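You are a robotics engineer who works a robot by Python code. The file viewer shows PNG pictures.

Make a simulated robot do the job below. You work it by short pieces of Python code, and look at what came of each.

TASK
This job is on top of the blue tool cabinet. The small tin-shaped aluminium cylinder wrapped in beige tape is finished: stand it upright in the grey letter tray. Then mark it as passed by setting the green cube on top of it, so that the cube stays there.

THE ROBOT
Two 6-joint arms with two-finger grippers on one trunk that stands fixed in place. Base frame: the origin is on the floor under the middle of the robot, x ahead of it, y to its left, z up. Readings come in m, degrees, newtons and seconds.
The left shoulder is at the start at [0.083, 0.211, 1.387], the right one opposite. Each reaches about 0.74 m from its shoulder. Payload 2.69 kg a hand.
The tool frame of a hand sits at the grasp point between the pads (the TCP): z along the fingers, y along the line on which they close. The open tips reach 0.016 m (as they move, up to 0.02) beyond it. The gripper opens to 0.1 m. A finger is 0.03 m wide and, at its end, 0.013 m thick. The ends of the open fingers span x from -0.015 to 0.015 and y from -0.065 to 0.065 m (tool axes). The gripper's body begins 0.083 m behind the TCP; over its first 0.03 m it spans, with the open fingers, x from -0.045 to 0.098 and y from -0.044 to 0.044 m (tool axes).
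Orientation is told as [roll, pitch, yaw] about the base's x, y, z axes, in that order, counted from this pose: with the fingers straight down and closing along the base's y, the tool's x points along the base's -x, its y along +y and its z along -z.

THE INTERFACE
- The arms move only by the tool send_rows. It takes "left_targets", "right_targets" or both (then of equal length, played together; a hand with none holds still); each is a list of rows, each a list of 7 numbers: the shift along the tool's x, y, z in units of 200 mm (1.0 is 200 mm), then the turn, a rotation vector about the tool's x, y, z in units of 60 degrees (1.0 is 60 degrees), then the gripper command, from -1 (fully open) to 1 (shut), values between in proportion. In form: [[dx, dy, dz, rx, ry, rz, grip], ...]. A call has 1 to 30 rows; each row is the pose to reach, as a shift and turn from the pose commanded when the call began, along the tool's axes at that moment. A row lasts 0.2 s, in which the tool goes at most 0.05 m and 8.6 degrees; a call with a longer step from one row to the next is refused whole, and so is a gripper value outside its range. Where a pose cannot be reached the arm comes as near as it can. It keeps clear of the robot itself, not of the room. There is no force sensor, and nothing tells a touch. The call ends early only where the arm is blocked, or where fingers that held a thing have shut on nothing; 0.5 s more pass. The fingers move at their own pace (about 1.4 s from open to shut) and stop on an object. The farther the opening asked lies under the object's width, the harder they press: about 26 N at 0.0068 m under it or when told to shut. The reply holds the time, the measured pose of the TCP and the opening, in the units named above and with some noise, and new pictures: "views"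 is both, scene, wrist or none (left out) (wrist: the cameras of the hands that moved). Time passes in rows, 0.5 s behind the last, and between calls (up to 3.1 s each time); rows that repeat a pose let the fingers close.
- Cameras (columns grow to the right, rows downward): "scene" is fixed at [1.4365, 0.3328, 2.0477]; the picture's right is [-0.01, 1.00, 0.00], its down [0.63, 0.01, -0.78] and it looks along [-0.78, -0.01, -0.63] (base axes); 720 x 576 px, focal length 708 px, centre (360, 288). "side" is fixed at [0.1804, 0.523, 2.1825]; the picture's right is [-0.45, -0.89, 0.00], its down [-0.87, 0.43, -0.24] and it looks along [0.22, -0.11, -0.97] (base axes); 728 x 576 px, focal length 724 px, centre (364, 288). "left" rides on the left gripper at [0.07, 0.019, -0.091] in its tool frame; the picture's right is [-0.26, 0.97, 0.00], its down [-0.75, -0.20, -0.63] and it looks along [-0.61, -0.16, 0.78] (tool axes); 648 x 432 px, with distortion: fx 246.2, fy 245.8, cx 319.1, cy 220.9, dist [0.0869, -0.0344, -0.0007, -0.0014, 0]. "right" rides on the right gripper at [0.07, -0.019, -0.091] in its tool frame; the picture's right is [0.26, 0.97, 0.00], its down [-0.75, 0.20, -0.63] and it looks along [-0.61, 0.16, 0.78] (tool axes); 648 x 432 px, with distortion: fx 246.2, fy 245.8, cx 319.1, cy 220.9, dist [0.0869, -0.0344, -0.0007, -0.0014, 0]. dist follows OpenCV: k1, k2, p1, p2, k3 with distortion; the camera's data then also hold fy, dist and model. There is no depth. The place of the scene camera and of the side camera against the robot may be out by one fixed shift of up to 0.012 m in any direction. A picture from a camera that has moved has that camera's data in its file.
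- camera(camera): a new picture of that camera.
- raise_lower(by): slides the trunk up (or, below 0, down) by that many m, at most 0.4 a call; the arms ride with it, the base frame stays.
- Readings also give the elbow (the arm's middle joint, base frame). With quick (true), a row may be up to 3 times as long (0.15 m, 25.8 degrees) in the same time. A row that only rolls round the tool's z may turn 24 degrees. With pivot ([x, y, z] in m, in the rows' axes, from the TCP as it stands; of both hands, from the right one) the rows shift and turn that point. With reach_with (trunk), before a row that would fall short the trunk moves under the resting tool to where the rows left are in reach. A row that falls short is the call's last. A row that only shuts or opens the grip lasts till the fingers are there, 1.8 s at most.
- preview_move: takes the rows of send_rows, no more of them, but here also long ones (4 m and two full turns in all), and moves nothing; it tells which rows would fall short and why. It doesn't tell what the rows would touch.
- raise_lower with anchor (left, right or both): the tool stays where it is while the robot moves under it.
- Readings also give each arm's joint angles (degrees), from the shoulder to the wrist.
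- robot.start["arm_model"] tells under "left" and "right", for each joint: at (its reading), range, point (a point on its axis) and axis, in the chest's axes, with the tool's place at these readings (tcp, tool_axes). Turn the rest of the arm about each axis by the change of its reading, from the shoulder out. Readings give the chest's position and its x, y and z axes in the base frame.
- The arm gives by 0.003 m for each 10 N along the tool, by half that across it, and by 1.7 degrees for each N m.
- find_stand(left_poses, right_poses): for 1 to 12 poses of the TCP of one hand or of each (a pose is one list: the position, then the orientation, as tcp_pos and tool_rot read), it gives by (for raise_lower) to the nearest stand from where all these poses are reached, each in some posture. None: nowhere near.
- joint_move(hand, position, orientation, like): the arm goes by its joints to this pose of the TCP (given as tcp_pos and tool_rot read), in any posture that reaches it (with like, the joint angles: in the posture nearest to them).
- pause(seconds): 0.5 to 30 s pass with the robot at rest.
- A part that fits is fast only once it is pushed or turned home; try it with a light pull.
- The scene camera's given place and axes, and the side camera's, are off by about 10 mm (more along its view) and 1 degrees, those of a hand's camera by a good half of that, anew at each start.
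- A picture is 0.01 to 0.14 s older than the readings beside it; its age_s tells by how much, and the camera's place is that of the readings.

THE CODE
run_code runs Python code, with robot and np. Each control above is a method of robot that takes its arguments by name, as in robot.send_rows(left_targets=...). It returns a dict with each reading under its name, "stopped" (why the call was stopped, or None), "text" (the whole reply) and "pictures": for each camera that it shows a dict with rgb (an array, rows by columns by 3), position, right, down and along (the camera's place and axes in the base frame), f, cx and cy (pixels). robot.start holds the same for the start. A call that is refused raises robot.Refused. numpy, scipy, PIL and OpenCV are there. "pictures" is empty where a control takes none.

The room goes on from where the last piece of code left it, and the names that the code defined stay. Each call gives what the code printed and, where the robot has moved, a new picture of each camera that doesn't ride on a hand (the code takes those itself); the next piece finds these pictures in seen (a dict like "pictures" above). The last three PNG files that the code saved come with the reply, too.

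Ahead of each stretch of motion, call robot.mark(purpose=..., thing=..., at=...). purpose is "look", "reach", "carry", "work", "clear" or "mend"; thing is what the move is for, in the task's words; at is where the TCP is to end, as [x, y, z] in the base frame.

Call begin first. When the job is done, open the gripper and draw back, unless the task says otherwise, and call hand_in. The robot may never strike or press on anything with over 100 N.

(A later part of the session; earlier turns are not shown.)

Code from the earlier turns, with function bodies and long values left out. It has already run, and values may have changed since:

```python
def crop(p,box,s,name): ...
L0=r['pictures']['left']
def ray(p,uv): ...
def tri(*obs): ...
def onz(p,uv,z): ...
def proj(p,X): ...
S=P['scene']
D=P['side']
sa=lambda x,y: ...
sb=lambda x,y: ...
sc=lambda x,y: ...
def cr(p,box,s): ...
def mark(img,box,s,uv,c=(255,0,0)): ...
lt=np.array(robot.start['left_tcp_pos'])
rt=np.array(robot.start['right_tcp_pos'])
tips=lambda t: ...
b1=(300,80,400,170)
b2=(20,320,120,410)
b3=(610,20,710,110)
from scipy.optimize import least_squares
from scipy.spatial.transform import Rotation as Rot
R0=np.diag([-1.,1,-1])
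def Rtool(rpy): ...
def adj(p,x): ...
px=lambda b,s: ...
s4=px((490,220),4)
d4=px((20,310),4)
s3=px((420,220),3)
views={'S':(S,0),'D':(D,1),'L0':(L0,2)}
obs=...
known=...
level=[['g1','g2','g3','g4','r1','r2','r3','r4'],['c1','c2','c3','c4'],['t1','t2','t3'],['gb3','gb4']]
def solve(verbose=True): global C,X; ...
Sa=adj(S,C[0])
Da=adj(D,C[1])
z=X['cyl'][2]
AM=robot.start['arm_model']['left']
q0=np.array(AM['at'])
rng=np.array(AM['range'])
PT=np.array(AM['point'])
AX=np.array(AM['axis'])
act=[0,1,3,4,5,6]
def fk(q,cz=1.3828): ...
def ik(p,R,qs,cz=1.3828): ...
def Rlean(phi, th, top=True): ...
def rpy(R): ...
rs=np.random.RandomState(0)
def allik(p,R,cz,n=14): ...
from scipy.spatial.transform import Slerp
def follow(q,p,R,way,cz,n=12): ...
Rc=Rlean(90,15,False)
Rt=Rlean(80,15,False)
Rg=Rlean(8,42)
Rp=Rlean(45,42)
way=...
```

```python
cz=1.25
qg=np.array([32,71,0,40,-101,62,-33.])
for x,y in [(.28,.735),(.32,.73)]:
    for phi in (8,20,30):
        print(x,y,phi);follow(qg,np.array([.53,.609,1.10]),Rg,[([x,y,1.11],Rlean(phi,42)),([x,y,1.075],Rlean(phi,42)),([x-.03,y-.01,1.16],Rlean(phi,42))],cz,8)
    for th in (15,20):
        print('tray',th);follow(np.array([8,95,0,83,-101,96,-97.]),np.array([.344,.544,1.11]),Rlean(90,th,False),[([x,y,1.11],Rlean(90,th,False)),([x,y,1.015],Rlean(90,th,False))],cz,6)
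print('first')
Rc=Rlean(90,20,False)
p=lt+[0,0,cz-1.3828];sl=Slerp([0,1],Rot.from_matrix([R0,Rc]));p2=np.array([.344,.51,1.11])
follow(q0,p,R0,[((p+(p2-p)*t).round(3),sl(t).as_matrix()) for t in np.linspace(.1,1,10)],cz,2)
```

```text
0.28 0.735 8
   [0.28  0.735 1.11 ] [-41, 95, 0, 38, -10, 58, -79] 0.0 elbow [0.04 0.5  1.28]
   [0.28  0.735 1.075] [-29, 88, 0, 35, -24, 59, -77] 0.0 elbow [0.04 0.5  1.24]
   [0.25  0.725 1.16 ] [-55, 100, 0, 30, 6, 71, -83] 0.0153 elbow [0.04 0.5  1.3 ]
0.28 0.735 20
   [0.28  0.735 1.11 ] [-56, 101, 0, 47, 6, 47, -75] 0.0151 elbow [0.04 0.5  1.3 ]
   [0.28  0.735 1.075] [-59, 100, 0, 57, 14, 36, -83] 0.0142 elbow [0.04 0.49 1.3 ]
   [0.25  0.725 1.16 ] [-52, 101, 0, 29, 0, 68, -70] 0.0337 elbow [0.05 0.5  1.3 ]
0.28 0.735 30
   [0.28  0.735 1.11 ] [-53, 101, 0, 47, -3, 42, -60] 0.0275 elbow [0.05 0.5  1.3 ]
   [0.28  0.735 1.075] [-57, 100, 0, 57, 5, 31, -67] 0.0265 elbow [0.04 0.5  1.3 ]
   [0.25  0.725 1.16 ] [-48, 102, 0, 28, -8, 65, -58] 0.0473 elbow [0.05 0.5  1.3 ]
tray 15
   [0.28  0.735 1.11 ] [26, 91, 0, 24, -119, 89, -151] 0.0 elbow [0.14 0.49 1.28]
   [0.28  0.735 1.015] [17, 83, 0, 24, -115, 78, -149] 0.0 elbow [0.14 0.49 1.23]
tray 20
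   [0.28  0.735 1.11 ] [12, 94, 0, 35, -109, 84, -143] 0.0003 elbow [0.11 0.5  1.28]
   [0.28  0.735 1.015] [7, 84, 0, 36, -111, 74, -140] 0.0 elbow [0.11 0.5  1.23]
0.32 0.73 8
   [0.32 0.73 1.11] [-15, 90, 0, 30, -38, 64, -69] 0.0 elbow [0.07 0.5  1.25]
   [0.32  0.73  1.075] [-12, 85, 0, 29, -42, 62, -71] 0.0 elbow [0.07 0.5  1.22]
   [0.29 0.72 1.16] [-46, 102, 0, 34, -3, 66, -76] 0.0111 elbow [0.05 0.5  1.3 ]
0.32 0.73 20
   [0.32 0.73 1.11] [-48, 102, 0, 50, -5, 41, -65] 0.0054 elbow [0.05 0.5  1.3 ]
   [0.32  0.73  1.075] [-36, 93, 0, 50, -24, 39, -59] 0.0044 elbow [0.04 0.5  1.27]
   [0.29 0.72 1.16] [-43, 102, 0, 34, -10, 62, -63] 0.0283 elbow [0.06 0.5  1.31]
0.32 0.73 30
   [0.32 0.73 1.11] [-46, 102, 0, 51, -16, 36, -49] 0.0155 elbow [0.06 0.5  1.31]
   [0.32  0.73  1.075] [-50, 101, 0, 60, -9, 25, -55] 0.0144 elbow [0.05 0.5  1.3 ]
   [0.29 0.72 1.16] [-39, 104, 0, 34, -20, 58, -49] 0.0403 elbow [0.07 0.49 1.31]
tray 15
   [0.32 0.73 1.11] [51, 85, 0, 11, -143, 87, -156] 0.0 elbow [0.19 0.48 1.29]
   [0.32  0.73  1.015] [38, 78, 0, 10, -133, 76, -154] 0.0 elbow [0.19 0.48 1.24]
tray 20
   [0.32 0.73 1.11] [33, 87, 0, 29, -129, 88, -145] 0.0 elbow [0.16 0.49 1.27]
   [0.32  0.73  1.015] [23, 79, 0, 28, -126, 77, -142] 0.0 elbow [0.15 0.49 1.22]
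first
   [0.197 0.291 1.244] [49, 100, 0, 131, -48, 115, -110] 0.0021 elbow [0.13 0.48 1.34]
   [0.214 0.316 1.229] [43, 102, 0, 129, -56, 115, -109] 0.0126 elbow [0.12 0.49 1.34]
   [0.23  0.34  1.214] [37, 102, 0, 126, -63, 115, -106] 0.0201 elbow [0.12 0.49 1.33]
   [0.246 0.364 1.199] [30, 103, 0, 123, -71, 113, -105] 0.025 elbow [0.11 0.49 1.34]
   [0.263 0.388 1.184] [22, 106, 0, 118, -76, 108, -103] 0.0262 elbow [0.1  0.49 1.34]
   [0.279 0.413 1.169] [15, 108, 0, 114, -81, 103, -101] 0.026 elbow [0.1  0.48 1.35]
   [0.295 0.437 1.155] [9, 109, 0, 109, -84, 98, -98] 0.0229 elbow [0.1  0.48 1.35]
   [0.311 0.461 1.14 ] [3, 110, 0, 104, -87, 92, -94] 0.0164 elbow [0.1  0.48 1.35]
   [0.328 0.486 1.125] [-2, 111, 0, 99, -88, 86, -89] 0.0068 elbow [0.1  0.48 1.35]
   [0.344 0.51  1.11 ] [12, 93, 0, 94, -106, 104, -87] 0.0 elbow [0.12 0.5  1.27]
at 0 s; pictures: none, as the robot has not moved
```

```python
Rc=Rlean(90,20,False);Rt=Rlean(82,20,False);Rg=Rlean(8,42)
def Rz(a): return Rot.from_euler('z',a,degrees=True).as_matrix()
def first(p,t):
    p2=np.array([.344,.512,1.10]);c=np.array([.33,.38,p[2]-.02])
    pos=(1-t)**2*p+2*t*(1-t)*c+t*t*p2
    return pos,Rot.from_euler('x',20*t**3,degrees=True).as_matrix()@Rz(90*t)@R0
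for cz in (1.28,):
    p=lt+[0,0,cz-1.3828]
    way=[(first(p,t)[0].round(3),first(p,t)[1]) for t in np.linspace(.1,1,10)]
    way2=[([.344,.544,1.012],Rc),([.344,.544,1.105],Rc),([.32,.735,1.105],Rt),([.32,.735,1.015],Rt),([.32,.71,1.09],Rt),([.49,.602,1.07],Rg),([.539,.609,.984],Rg),([.525,.607,1.10],Rg),([.32,.735,1.11],Rg),([.32,.735,1.075],Rg),([.30,.70,1.16],Rlean(8,25))]
    follow(q0,p,R0,way+way2,cz,4)
print(robot.find_stand(left_poses=[list(p)+rpy(R).tolist() for p,R in way2])['text'])
```

```text
[0.21  0.29  1.283] [41, 110, 0, 126, -48, 108, -122] 0.0 elbow [0.09 0.48 1.4 ]
   [0.235 0.313 1.275] [41, 102, 0, 121, -56, 115, -115] 0.0014 elbow [0.12 0.49 1.37]
   [0.258 0.337 1.263] [35, 102, 0, 115, -62, 115, -115] 0.0045 elbow [0.12 0.49 1.36]
   [0.279 0.36  1.249] [28, 104, 0, 110, -67, 111, -115] 0.005 elbow [0.11 0.49 1.37]
   [0.296 0.385 1.231] [21, 106, 0, 106, -71, 106, -114] 0.0052 elbow [0.1  0.49 1.37]
   [0.311 0.409 1.211] [14, 107, 0, 102, -74, 101, -111] 0.0046 elbow [0.1  0.49 1.37]
   [0.323 0.435 1.188] [8, 108, 0, 99, -78, 96, -106] 0.0024 elbow [0.1  0.49 1.37]
   [0.333 0.46  1.161] [12, 98, 0, 97, -91, 102, -99] 0.0 elbow [0.11 0.5  1.33]
   [0.34  0.486 1.132] [11, 93, 0, 96, -100, 102, -93] 0.0 elbow [0.11 0.5  1.3 ]
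   [0.344 0.512 1.1  ] [9, 88, 0, 95, -111, 101, -86] 0.0 elbow [0.11 0.5  1.28]
   [0.344 0.544 1.012] [4, 77, 0, 87, -123, 92, -93] 0.0 elbow [0.11 0.49 1.22]
   [0.344 0.544 1.105] [7, 91, 0, 88, -109, 96, -92] 0.0 elbow [0.11 0.5  1.29]
   [0.32  0.735 1.105] [25, 85, 0, 29, -122, 81, -152] 0.0 elbow [0.15 0.49 1.28]
   [0.32  0.735 1.015] [22, 77, 0, 24, -123, 70, -153] 0.0 elbow [0.16 0.49 1.24]
   [0.32 0.71 1.09] [12, 87, 0, 43, -112, 80, -142] 0.0 elbow [0.12 0.5  1.27]
   [0.49  0.602 1.07 ] [14, 73, 0, 53, -91, 53, -30] 0.0 elbow [0.14 0.48 1.21]
   [0.539 0.609 0.984] [34, 57, 0, 18, -96, 47, -57] 0.0 elbow [0.23 0.44 1.18]
   [0.525 0.607 1.1  ] [28, 71, 0, 42, -100, 60, -33] 0.0 elbow [0.18 0.47 1.22]
   [0.32  0.735 1.11 ] [-6, 85, 0, 24, -47, 66, -72] 0.0 elbow [0.08 0.5  1.25]
   [0.32  0.735 1.075] [-3, 80, 0, 20, -50, 64, -76] 0.0 elbow [0.09 0.5  1.23]
   [0.3  0.7  1.16] [-37, 105, 0, 38, -30, 67, -59] 0.0 elbow [0.07 0.49 1.34]
by: None
at 0 s; pictures: scene, side
```

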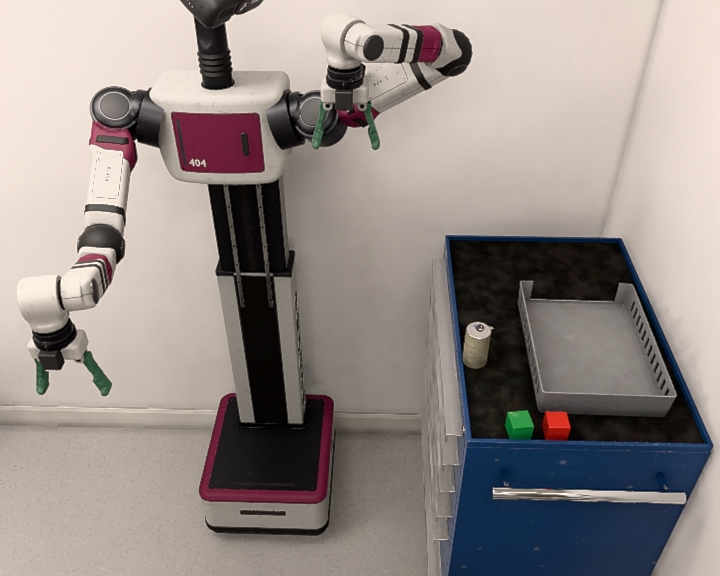

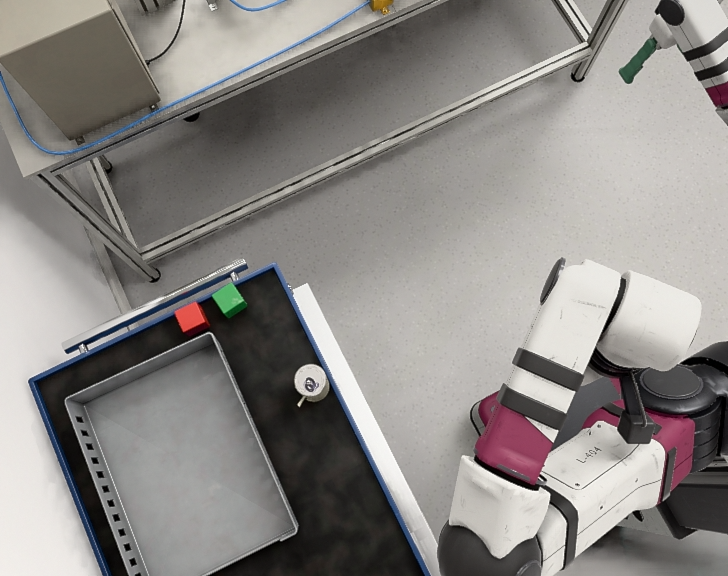

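```python
def fs(w): return robot.find_stand(left_poses=[[float(a) for a in p]+rpy(R).tolist() for p,R in w])
for w in way2:
    print(w[0],rpy(w[1]).round(1),fs([w])['text'])
```

```text
[0.344, 0.544, 1.012] [  0. -20.  90.] by: 0.0
[0.344, 0.544, 1.105] [  0. -20.  90.] by: 0.0
[0.32, 0.735, 1.105] [  0. -20.  82.] by: -0.1
[0.32, 0.735, 1.015] [  0. -20.  82.] by: -0.2
[0.32, 0.71, 1.09] [  0. -20.  82.] by: -0.1
[0.49, 0.602, 1.07] [  -0.   42. -172.] by: -0.1
[0.539, 0.609, 0.984] [  -0.   42. -172.] by: -0.2
[0.525, 0.607, 1.1] [  -0.   42. -172.] by: -0.1
[0.32, 0.735, 1.11] [  -0.   42. -172.] by: None
[0.32, 0.735, 1.075] [  -0.   42. -172.] by: None
[0.3, 0.7, 1.16] [  -0.   25. -172.] by: 0.0
at 0 s; pictures: scene, side
```

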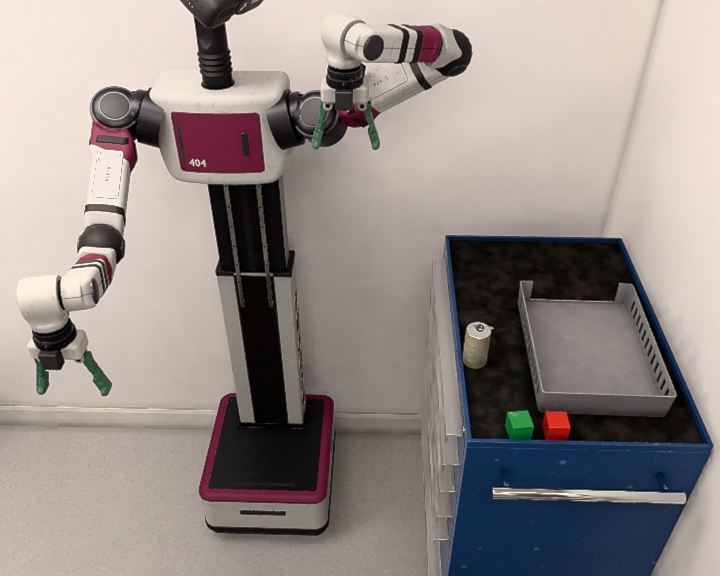

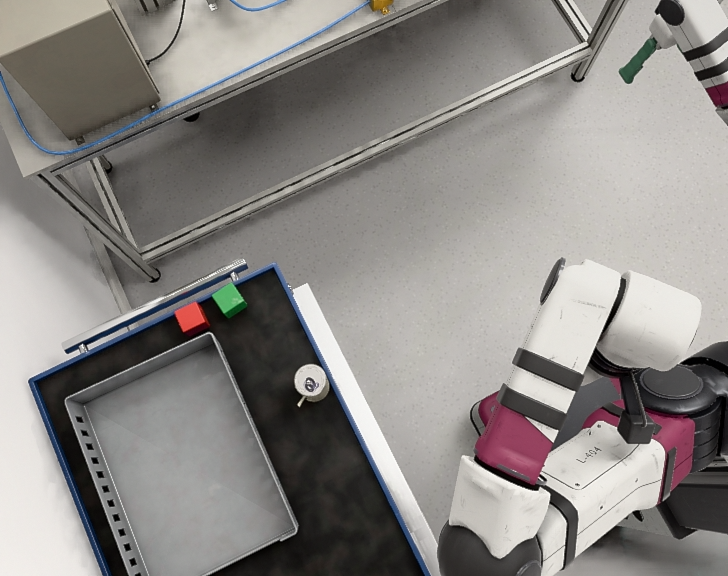

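```python
for (x,y),th,pp in [((.33,.72),24,15),((.35,.72),25,18),((.36,.725),28,22)]:
    Rc=Rlean(90,th,False);Rt=Rlean(80,th,False);Rg=Rlean(8,45);Rp=Rlean(pp,45)
    way2=[([.344,.544,1.015],Rc),([.344,.544,1.105],Rc),([x,y,1.105],Rt),([x,y,1.018],Rt),([x,y-.03,1.09],Rt),([.49,.602,1.07],Rg),([.539,.609,.984],Rg),([.525,.607,1.10],Rg),([x,y,1.10],Rp),([x,y,1.075],Rp)]
    print(x,y,th,pp,fs(way2)['text'],[fs([w])['by'] for w in way2])
    follow(np.array([9,88,0,95,-111,101,-86.]),np.array([.344,.512,1.1]),Rc,way2,1.28,4)
```

```text
0.33 0.72 24 15 by: None [0.0, 0.0, -0.1, -0.2, -0.1, -0.2, -0.2, -0.1, -0.1, -0.1]
   [0.344 0.544 1.015] [4, 77, 0, 90, -127, 94, -90] 0.0 elbow [0.11 0.49 1.22]
   [0.344 0.544 1.105] [7, 90, 0, 91, -113, 98, -90] 0.0 elbow [0.11 0.5  1.29]
   [0.33  0.72  1.105] [14, 88, 0, 43, -116, 79, -143] 0.0 elbow [0.12 0.5  1.28]
   [0.33  0.72  1.018] [12, 78, 0, 40, -120, 70, -142] 0.0 elbow [0.13 0.49 1.23]
   [0.33 0.69 1.09] [4, 90, 0, 55, -110, 77, -132] 0.0 elbow [0.1  0.5  1.28]
   [0.49  0.602 1.07 ] [11, 74, 0, 55, -88, 49, -31] 0.0 elbow [0.13 0.49 1.21]
   [0.539 0.609 0.984] [31, 57, 0, 21, -91, 45, -58] 0.0 elbow [0.22 0.44 1.17]
   [0.525 0.607 1.1  ] [25, 71, 0, 45, -96, 56, -33] 0.0 elbow [0.17 0.48 1.21]
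   [0.33 0.72 1.1 ] [-33, 91, 0, 50, -22, 40, -67] 0.0 elbow [0.04 0.5  1.28]
   [0.33  0.72  1.075] [-26, 85, 0, 47, -32, 41, -65] 0.0 elbow [0.04 0.5  1.26]
0.35 0.72 25 18 by: None [0.0, 0.0, -0.1, -0.2, -0.1, -0.2, -0.2, -0.1, -0.1, -0.1]
   [0.344 0.544 1.015] [4, 76, 0, 91, -129, 95, -90] 0.0 elbow [0.11 0.49 1.21]
   [0.344 0.544 1.105] [7, 90, 0, 92, -115, 98, -89] 0.0 elbow [0.11 0.5  1.29]
   [0.35  0.72  1.105] [22, 84, 0, 40, -124, 80, -144] 0.0 elbow [0.14 0.49 1.27]
   [0.35  0.72  1.018] [19, 76, 0, 36, -127, 70, -143] 0.0 elbow [0.15 0.49 1.23]
   [0.35 0.69 1.09] [13, 86, 0, 53, -118, 80, -133] 0.0 elbow [0.12 0.5  1.27]
   [0.49  0.602 1.07 ] [11, 74, 0, 55, -88, 49, -31] 0.0 elbow [0.13 0.49 1.21]
   [0.539 0.609 0.984] [31, 57, 0, 21, -91, 45, -58] 0.0 elbow [0.22 0.44 1.17]
   [0.525 0.607 1.1  ] [25, 71, 0, 45, -96, 56, -33] 0.0 elbow [0.17 0.48 1.21]
   [0.35 0.72 1.1 ] [-24, 89, 0, 48, -37, 40, -56] 0.0 elbow [0.05 0.5  1.27]
   [0.35  0.72  1.075] [-19, 84, 0, 46, -43, 41, -56] 0.0 elbow [0.05 0.5  1.25]
0.36 0.725 28 22 by: None [0.0, 0.0, -0.1, -0.2, -0.1, -0.2, -0.2, -0.1, -0.1, -0.1]
   [0.344 0.544 1.015] [4, 75, 0, 93, -132, 96, -88] 0.0 elbow [0.11 0.49 1.21]
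   [0.344 0.544 1.105] [8, 89, 0, 94, -118, 100, -88] 0.0 elbow [0.11 0.5  1.28]
   [0.36  0.725 1.105] [24, 83, 0, 41, -128, 78, -143] 0.0 elbow [0.15 0.49 1.27]
   [0.36  0.725 1.018] [21, 75, 0, 36, -131, 68, -142] 0.0 elbow [0.16 0.48 1.22]
   [0.36  0.695 1.09 ] [15, 84, 0, 53, -123, 79, -132] 0.0 elbow [0.13 0.5  1.26]
   [0.49  0.602 1.07 ] [11, 74, 0, 55, -88, 49, -31] 0.0 elbow [0.13 0.49 1.21]
   [0.539 0.609 0.984] [31, 57, 0, 21, -91, 45, -58] 0.0 elbow [0.22 0.44 1.17]
   [0.525 0.607 1.1  ] [25, 71, 0, 45, -96, 56, -33] 0.0 elbow [0.17 0.48 1.21]
   [0.36  0.725 1.1  ] [-19, 88, 0, 47, -46, 40, -47] 0.0 elbow [0.06 0.5  1.27]
   [0.36  0.725 1.075] [-15, 83, 0, 45, -51, 40, -48] 0.0 elbow [0.06 0.5  1.24]
at 0 s; pictures: scene, side
```

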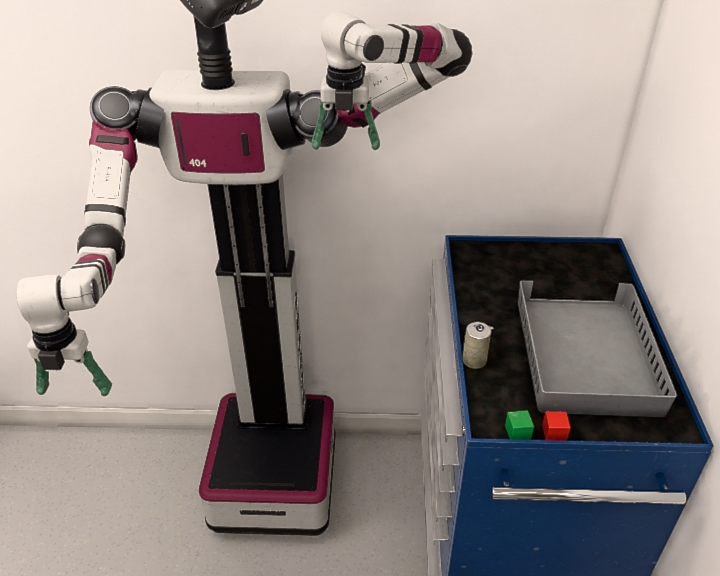

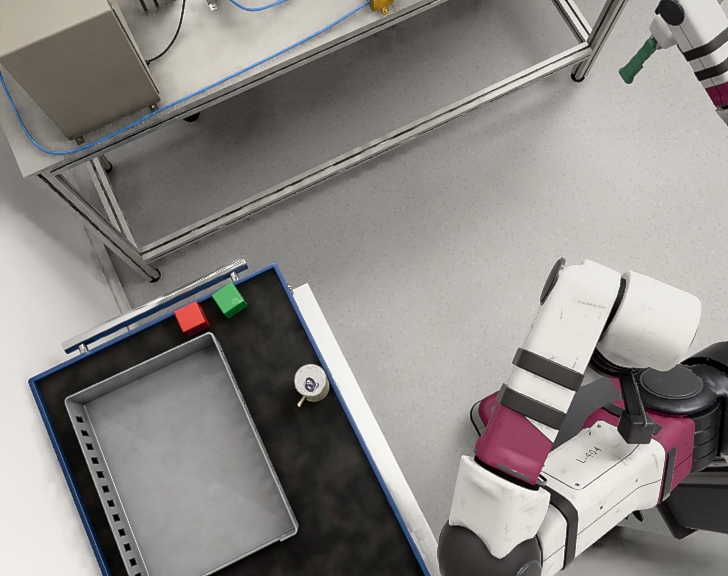

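```python
def gcmd(gap): return float(np.clip(1-2*gap/.1,-1,1))
def torows(p0,Rr,poses):
    return [list(map(float,np.concatenate([Rr.T@(np.array(p)-p0)/.2,np.degrees(Rot.from_matrix(Rr.T@R).as_rotvec())/60,[g]]))) for p,R,g in poses]
TH=23
Rc=Rlean(90,TH,False);Rt=Rlean(80,TH,False);Rg=Rlean(8,43);Rp=Rlean(18,43)
def first(p,t):
    p2=np.array([.344,.509,1.098]);c=np.array([.35,.36,p[2]-.02])
    pos=(1-t)**2*p+2*t*(1-t)*c+t*t*p2
    return pos,Rot.from_euler('x',TH*t**3,degrees=True).as_matrix()@Rz(90*t)@R0
x,y=.34,.725
way2=[([.344,.544,1.015],Rc),([.344,.544,1.105],Rc),([x,y,1.105],Rt),([x,y,1.018],Rt),([x,y-.03,1.09],Rt),([.49,.602,1.07],Rg),([.539,.609,.984],Rg),([.525,.607,1.10],Rg),([x,y,1.10],Rp),([x,y,1.075],Rp)]
for dz in (-.11,-.13):
    p=lt+[0,0,dz]
    way=[first(p,t) for t in np.linspace(0,1,15)[1:]]
    print(dz,robot.preview_move(left_targets=torows(p,R0,[(a,b,-1) for a,b in way+way2]))['text'])
follow(q0,p,R0,[(a.round(3),b) for a,b in way]+way2,1.3828+dz,3)
```

```text
-0.11 left hand would fall short: row 17, 18, 19, 20, 21, 22, 23, 24 (row 17: joint 1 at its end (1 is at the shoulder); short by 0.032 m and 2.0 degrees; another posture of the arm reaches the last pose; with reach_with the robot looks for a place from which the rows are in reach)
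-0.13 left hand would fall short: row 17, 18, 19, 20, 21, 22, 23, 24 (row 17: joint 1 at its end (1 is at the shoulder); short by 0.022 m and 1.0 degrees; another posture of the arm reaches the last pose; with reach_with the robot looks for a place from which the rows are in reach)
   [0.204 0.281 1.258] [39, 115, 0, 127, -45, 104, -127] 0.0 elbow [0.08 0.47 1.39]
   [0.226 0.295 1.253] [35, 115, 0, 123, -50, 104, -126] 0.0 elbow [0.08 0.47 1.39]
   [0.245 0.309 1.247] [30, 115, 0, 119, -53, 103, -125] 0.0 elbow [0.08 0.47 1.39]
   [0.263 0.325 1.24 ] [25, 115, 0, 115, -56, 101, -123] 0.0 elbow [0.08 0.47 1.39]
   [0.279 0.341 1.231] [20, 116, 0, 112, -59, 99, -122] 0.0 elbow [0.09 0.47 1.39]
   [0.294 0.357 1.222] [14, 119, 0, 108, -60, 95, -121] 0.0 elbow [0.09 0.46 1.4 ]
   [0.306 0.374 1.211] [9, 120, 0, 105, -61, 92, -119] 0.0 elbow [0.09 0.46 1.4 ]
   [0.317 0.392 1.198] [4, 121, 0, 103, -63, 88, -117] 0.0 elbow [0.09 0.46 1.4 ]
   [0.326 0.41  1.185] [-2, 123, 0, 100, -64, 84, -113] 0.0 elbow [0.1  0.45 1.41]
   [0.333 0.428 1.17 ] [-7, 124, 0, 98, -65, 80, -109] 0.0 elbow [0.1  0.45 1.41]
   [0.339 0.448 1.154] [-13, 126, 0, 96, -66, 75, -105] 0.0 elbow [0.11 0.45 1.41]
   [0.342 0.468 1.136] [-18, 127, 0, 95, -69, 70, -99] 0.0 elbow [0.12 0.44 1.42]
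   [0.344 0.488 1.118] [-24, 130, 0, 94, -71, 64, -92] 0.0 elbow [0.13 0.44 1.42]
   [0.344 0.509 1.098] [-31, 132, 0, 93, -74, 58, -83] 0.0 elbow [0.15 0.43 1.42]
   [0.344 0.544 1.015] [-58, 140, 0, 85, -61, 34, -89] 0.0 elbow [0.2  0.42 1.39]
   [0.344 0.544 1.105] [-31, 128, 0, 86, -74, 61, -91] 0.0 elbow [0.14 0.45 1.41]
   [0.34  0.725 1.105] [-66, 127, 0, 45, -27, 47, -152] 0.0152 elbow [0.15 0.46 1.36]
   [0.34  0.725 1.018] [-66, 123, 0, 61, -37, 29, -143] 0.0488 elbow [0.13 0.47 1.35]
   [0.34  0.695 1.09 ] [-66, 128, 0, 50, -29, 46, -148] 0.0314 elbow [0.16 0.46 1.36]
   [0.49  0.602 1.07 ] [-66, 139, 0, 84, 86, 19, -127] 0.0195 elbow [0.2  0.43 1.37]
   [0.539 0.609 0.984] [-66, 147, 0, 90, 114, 16, -148] 0.0947 elbow [0.23 0.41 1.38]
   [0.525 0.607 1.1  ] [-66, 141, 0, 77, 73, 20, -110] 0.0651 elbow [0.21 0.43 1.37]
   [0.34  0.725 1.1  ] [-63, 109, 0, 60, 25, 33, -85] 0.0051 elbow [0.07 0.49 1.33]
   [0.34  0.725 1.075] [-66, 110, 0, 68, 39, 27, -98] 0.0062 elbow [0.08 0.49 1.33]
at 0 s; pictures: scene, side
```

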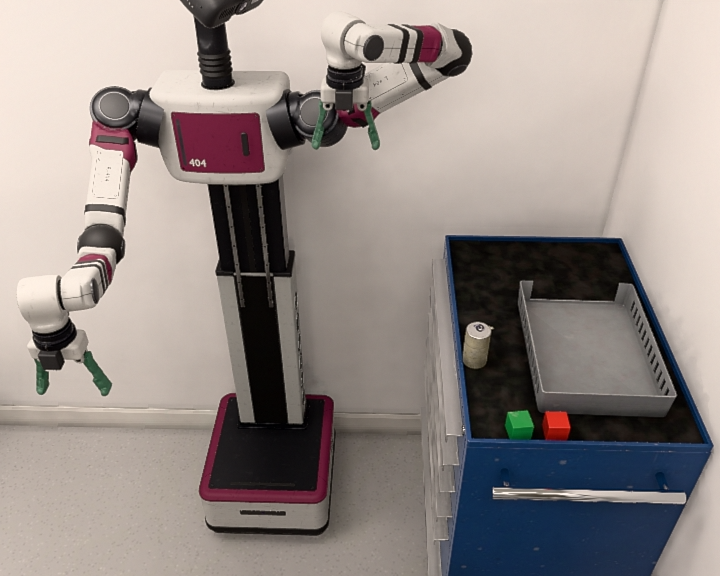

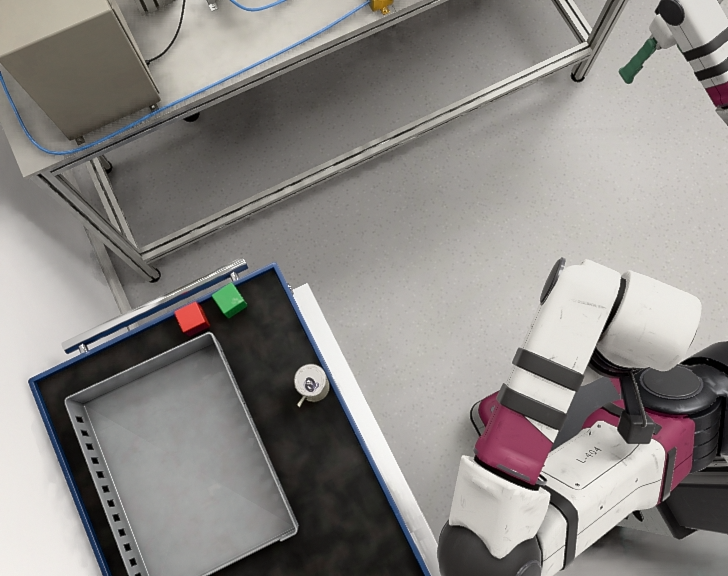

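```python
dz=-.115
pre=np.array([.344,.512,1.092])
qa,e=ik(pre-[0,0,dz],Rc,[9,88,0,95,-111,101,-86]);print(qa.round(1),e)
path=np.array([fk(q0+(qa-q0)*t)[0] for t in np.linspace(0,1,9)]);print(path.round(3))
def st(r): print({k:r[k] for k in ('stopped','time_s','left_tcp_pos','left_tool_rot','left_finger_gap','left_joint angles','chest position')})
if e<1e-3 and path[:,2].min()>1.15:
    robot.mark(purpose='reach',thing='aluminium cylinder wrapped in beige tape',at=[.344,.544,1.015])
    r=robot.joint_move(hand='left',position=(pre-[0,0,dz]).tolist(),orientation=rpy(Rc).tolist(),like=qa.tolist());st(r)
    r=robot.camera(camera='left');L1=r['pictures']['left'];crop(L1,(0,0,648,432),2,'a.png');r1=r
    w=[(pre+(np.array(way2[0][0])-pre)*.5,Rc)]+way2
    print(robot.preview_move(left_targets=torows(pre,Rc,[(a,b,-1) for a,b in w]))['text'])
```

```text
[  10.    87.8    0.    97.1 -113.9  103.   -84.4] 2.210846514679708e-11
[[0.18  0.267 1.392]
 [0.219 0.285 1.383]
 [0.256 0.306 1.371]
 [0.289 0.332 1.354]
 [0.317 0.362 1.332]
 [0.338 0.396 1.306]
 [0.35  0.433 1.276]
 [0.353 0.472 1.242]
 [0.344 0.512 1.207]]
{'stopped': None, 'time_s': 2.1, 'left_tcp_pos': [0.3445, 0.5133, 1.2055], 'left_tool_rot': [0.0, -23.0, 90.1], 'left_finger_gap': 0.1, 'left_joint angles': [9.9, 88.1, 0.0, 97.0, -113.6, 102.8, -84.5], 'chest position': [-0.0005, 0.0005, 1.3828]}
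every row is in reach
at 2 s; pictures: scene, side, a.png
```

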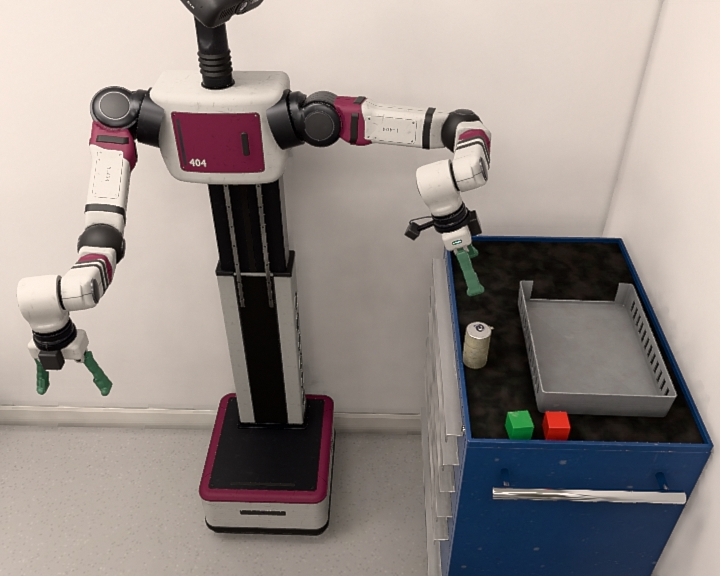

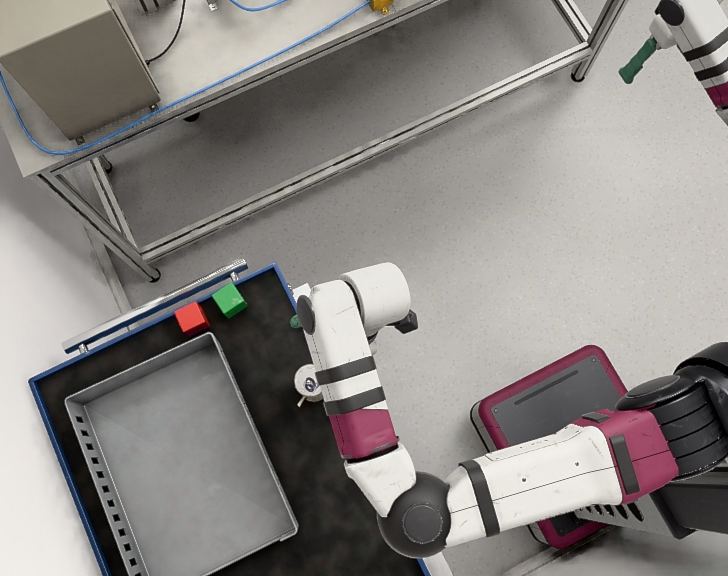

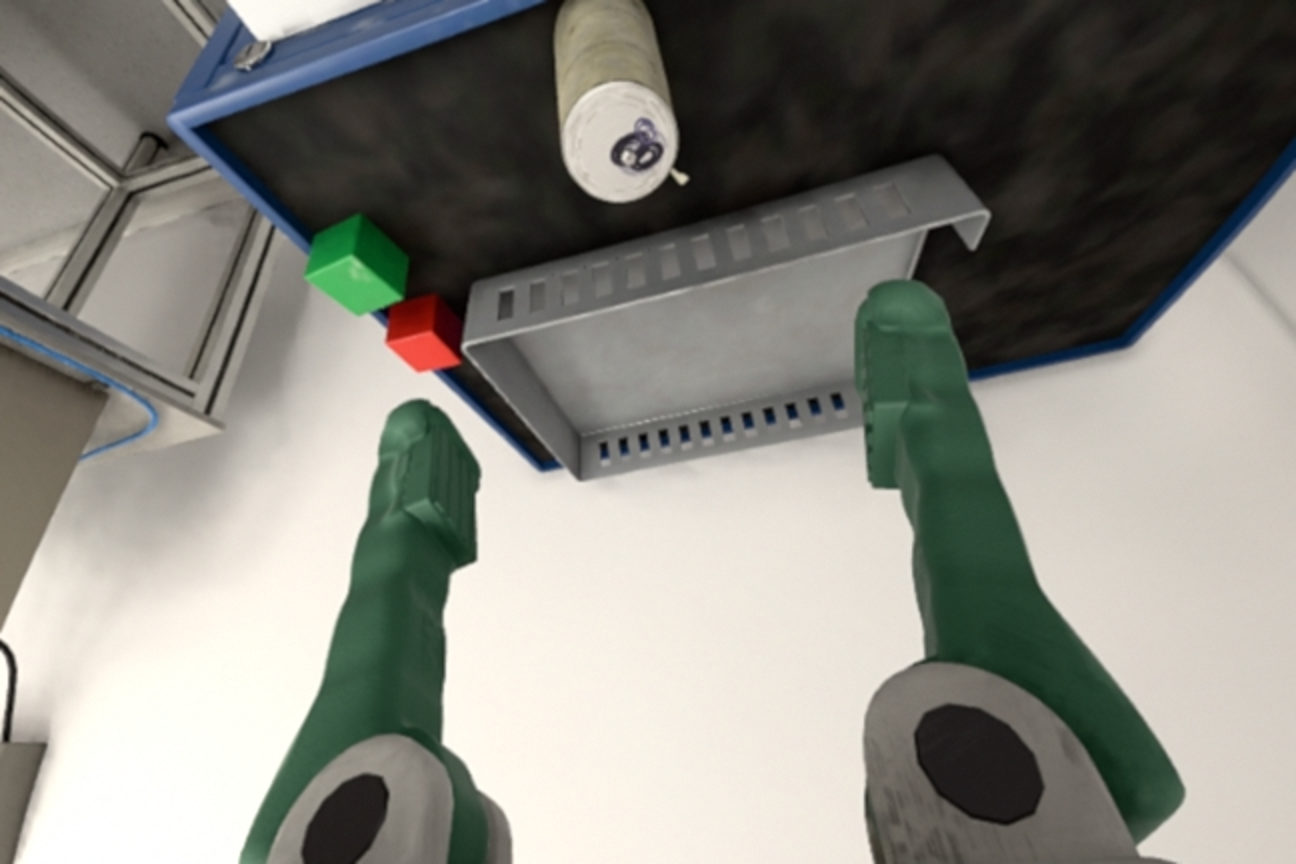

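```python
La=adj(L1,C[2]);print({n:(proj(La,X[n])[0]*2+1).round() for n in ('cyl','g1','g2','g3','g4','t1','c1')})
r=robot.raise_lower(by=dz);st(r)
r=robot.camera(camera='left');L2=r['pictures']['left'];r2=r
crop(L2,(0,0,648,432),2,'a.png')
crop(L1,(70,0,370,200),5,'b.png')
crop(L2,(30,70,380,300),4,'c.png')
```

```text
{'cyl': array([622., 144.]), 'g1': array([307., 272.]), 'g2': array([360., 311.]), 'g3': array([406., 293.]), 'g4': array([356., 249.]), 't1': array([465., 342.]), 'c1': array([179., 116.])}
{'stopped': None, 'time_s': 4.1, 'left_tcp_pos': [0.3435, 0.512, 1.0926], 'left_tool_rot': [0.0, -23.0, 89.9], 'left_finger_gap': 0.1, 'left_joint angles': [9.8, 88.3, 0.0, 97.0, -113.5, 102.6, -84.5], 'chest position': [-0.0001, -0.0004, 1.2679]}
at 4 s; pictures: scene, side, a.png, b.png, c.png
```

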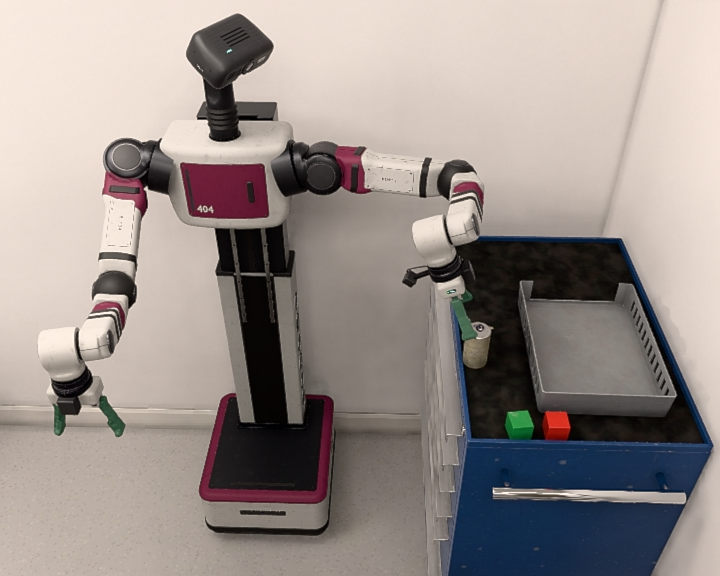

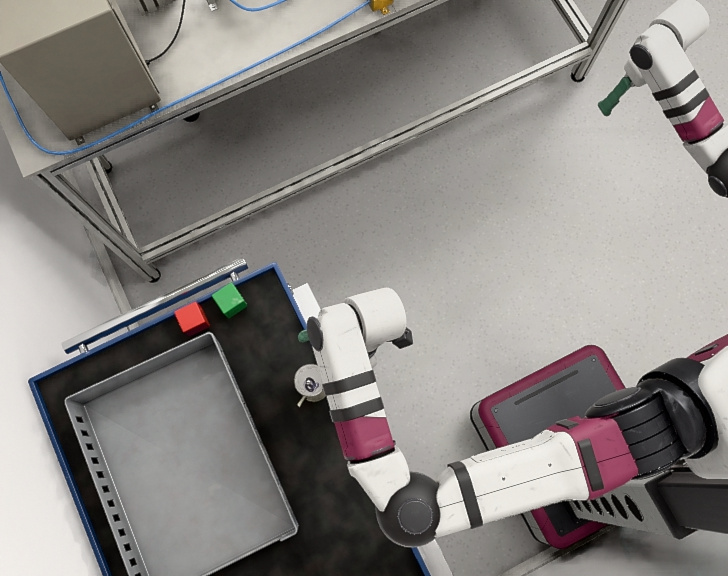

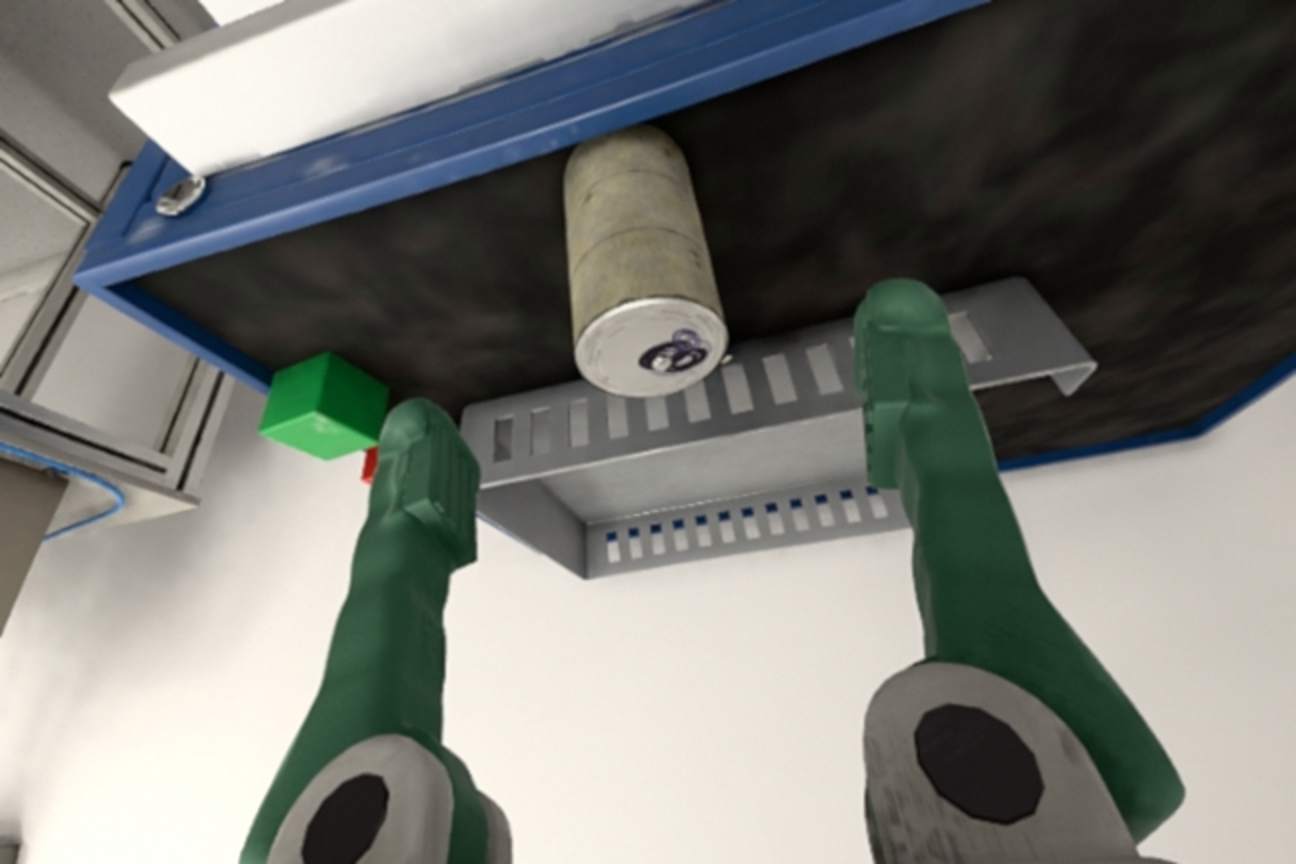

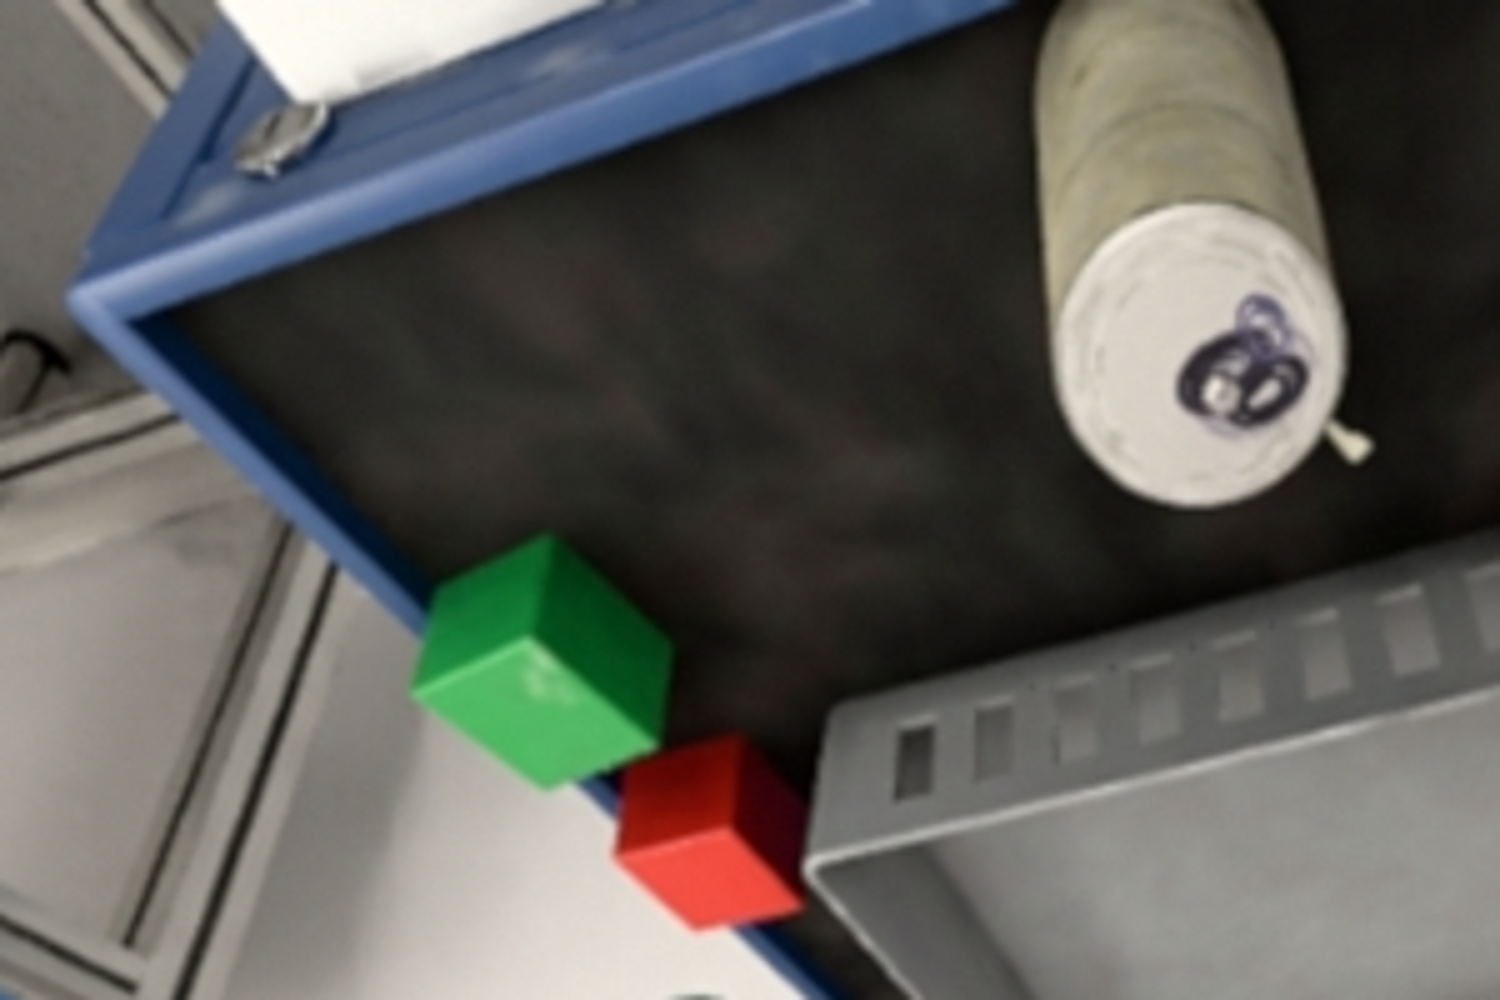

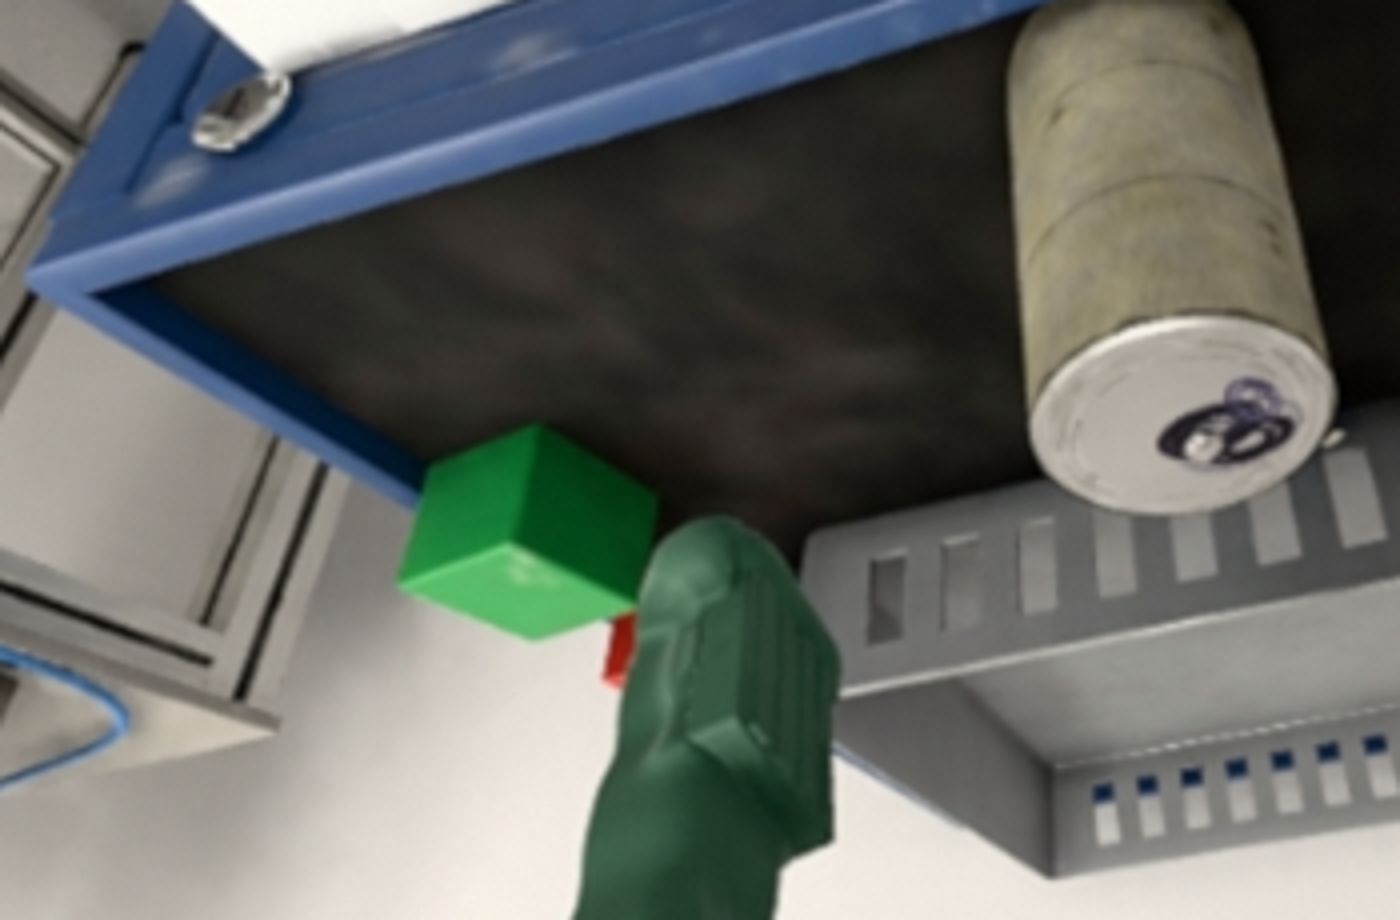

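```python
l1=px((70,0),5);l2=px((30,70),4);f2=px((0,0),2)
views['L1']=(L1,2);views['L2']=(L2,2)
for n,uv in {'tab':(1360,450),'g1':(410,690),'g2':(546,790),'g3':(660,746),'g4':(528,637),'gb4':(549,532),'gb3':(674,646),'r1':(612,855),'r2':(698,932),'r3':(803,907),'r4':(725,828),'c1':(80,298),'t1':(812,863)}.items(): obs[n]['L1']=l1(*uv)
for n,uv in {'g1':(396,585),'g2':(534,641),'g4':(511,542),'gb4':(536,422),'gb3':(658,495),'c1':(36,280),'r1':(602,680)}.items(): obs[n]['L2']=l2(*uv)
obs['t2']['L1']=f2(581,478);obs['t2']['L2']=l2(1052,877);obs['t3']['L1']=f2(988,213);obs['t3']['L2']=f2(1095,364)
obs['c2']['L1']=f2(540,470);obs['c4']['L1']=f2(1131,346);obs['c4']['L2']=f2(1199,435)
obs['tf2']={'D':d4(255,377),'L1':f2(580,436),'L2':l2(1052,766)}
obs['tf4']={'S':s4(535,343)}
level.append(['tf2','tf4'])
solve()
rim={'L1':[l1(*a) for a in [(1200,202),(1057,350),(1347,360),(1200,507),(1095,250),(1305,248),(1100,465),(1305,462)]],
'L2':[l2(*a) for a in [(1200,316),(1030,432),(1336,402),(1170,514),(1100,338),(1290,335),(1080,495),(1280,480)]]}
def fitcirc(rim,x0):
    def f(x):
        out=[]
        for k,l in rim.items():
            c=adj(views[k][0],C[views[k][1]])
            for uv in l:
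                o,d=ray(c,uv);Y=o+d*(x[2]-o[2])/d[2];out.append(np.linalg.norm(Y[:2]-x[:2])-x[3])
        return out
    s=least_squares(f,x0);return s.x.round(4),np.abs(s.fun).max().round(4)
print(fitcirc(rim,[.344,.544,1.04,.025]))
c=adj(L2,C[2]);Rm=Rtool(r2['left_tool_rot']) if 'left_tool_rot' in r2 else Rc;tp=np.array([0.3435, 0.512, 1.0926])
print(proj(c,np.array([tp+Rm@[.009,s*.058,.01] for s in(-1,1)]))*2)
```

```text
cost 29.646842735931173
[[ 0.      0.0086  0.0147]
 [-0.0053  0.004   0.0011]
 [-0.003  -0.0013  0.0005]] [[-0.14 -0.79 -0.59]
 [ 0.22 -0.04  0.24]
 [-0.22 -0.05  0.47]]
cyl [0.3442 0.5433 1.0446] [0.0011 0.001  0.0023]
tab [0.3196 0.5772 1.0289] [0.001  0.001  0.0023]
g1 [0.5601 0.5917 0.9976] [0.0011 0.0012 0.0022]
g2 [0.5549 0.6299 0.9975] [0.0011 0.0013 0.0022]
g3 [0.5162 0.6246 0.9981] [0.0011 0.0012 0.0023]
g4 [0.5216 0.5858 0.9979] [0.0011 0.0012 0.0022]
r1 [0.5568 0.6588 0.9976] [0.0012 0.0013 0.0022]
r2 [0.5565 0.6978 0.9977] [0.0012 0.0014 0.0023]
r3 [0.5182 0.6975 0.998 ] [0.0012 0.0013 0.0023]
r4 [0.519  0.6581 0.998 ] [0.0011 0.0013 0.0023]
c1 [0.5671 0.5114 0.967 ] [0.0011 0.0012 0.0023]
c2 [0.5662 0.9632 0.9673] [0.0015 0.0019 0.0025]
c3 [-0.1069  0.5124  0.9671] [0.0043 0.0022 0.0025]
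c4 [-0.1083  0.9657  0.9669] [0.0025 0.0029 0.0024]
t1 [0.4897 0.6554 1.0224] [0.0011 0.0013 0.0023]
t2 [0.4941 0.9047 1.0222] [0.0014 0.0018 0.0023]
t3 [0.1496 0.6624 1.0225] [0.0013 0.0011 0.0023]
gb4 [0.5222 0.5854 0.9603] [0.0011 0.0012 0.0023]
gb3 [0.5158 0.6239 0.9602] [0.0012 0.0013 0.0023]
tf2 [0.4892 0.8982 0.9669] [0.0015 0.002  0.0027]
tf4 [0.1639 0.9043 0.9669] [0.0034 0.0025 0.0028]
(array([0.3445, 0.5424, 1.0462, 0.0251]), np.float64(0.0006))
[[418.70505815 427.68768384]
 [899.58329511 312.84669786]]
at 4 s; pictures: none, as the robot has not moved
```

```python
cur={'p':np.array([0.344,0.512,1.092]),'R':Rc.copy()}
def send(poses,views=None,**k):
    rows=torows(cur['p'],cur['R'],poses)
    pv=robot.preview_move(left_targets=rows)['text']
    if 'every row is in reach' not in pv: raise RuntimeError(pv)
    if views: k['views']=views
    r=robot.send_rows(left_targets=rows,**k)
    cur['p']=np.array(poses[-1][0],float);cur['R']=poses[-1][1]
    st(r);print('err',(np.array(r['left_tcp_pos'])-cur['p']).round(4))
    return r
sm=lambda t:t*t*(3-2*t)
gp=np.array([.344,.543,1.018]);p=cur['p']
ps=[(p+(gp-p)*sm(t),Rc,gcmd(.1-.02*t)) for t in np.linspace(0,1,7)[1:]]
r=send(ps+[(gp,Rc,1)],views='wrist');L3=r['pictures']['left'];r3=r
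crop(L3,(0,0,648,432),2,'a.png')
```

```text
{'stopped': None, 'time_s': 7.1, 'left_tcp_pos': [0.3442, 0.5421, 1.0187], 'left_tool_rot': [-0.2, -22.8, 90.2], 'left_finger_gap': 0.0509, 'left_joint angles': [3.9, 79.9, 0.0, 90.2, -122.9, 93.8, -90.1], 'chest position': [0.0001, -0.0004, 1.2678]}
err [ 0.0002 -0.0009  0.0007]
at 7 s; pictures: scene, side, a.png
```

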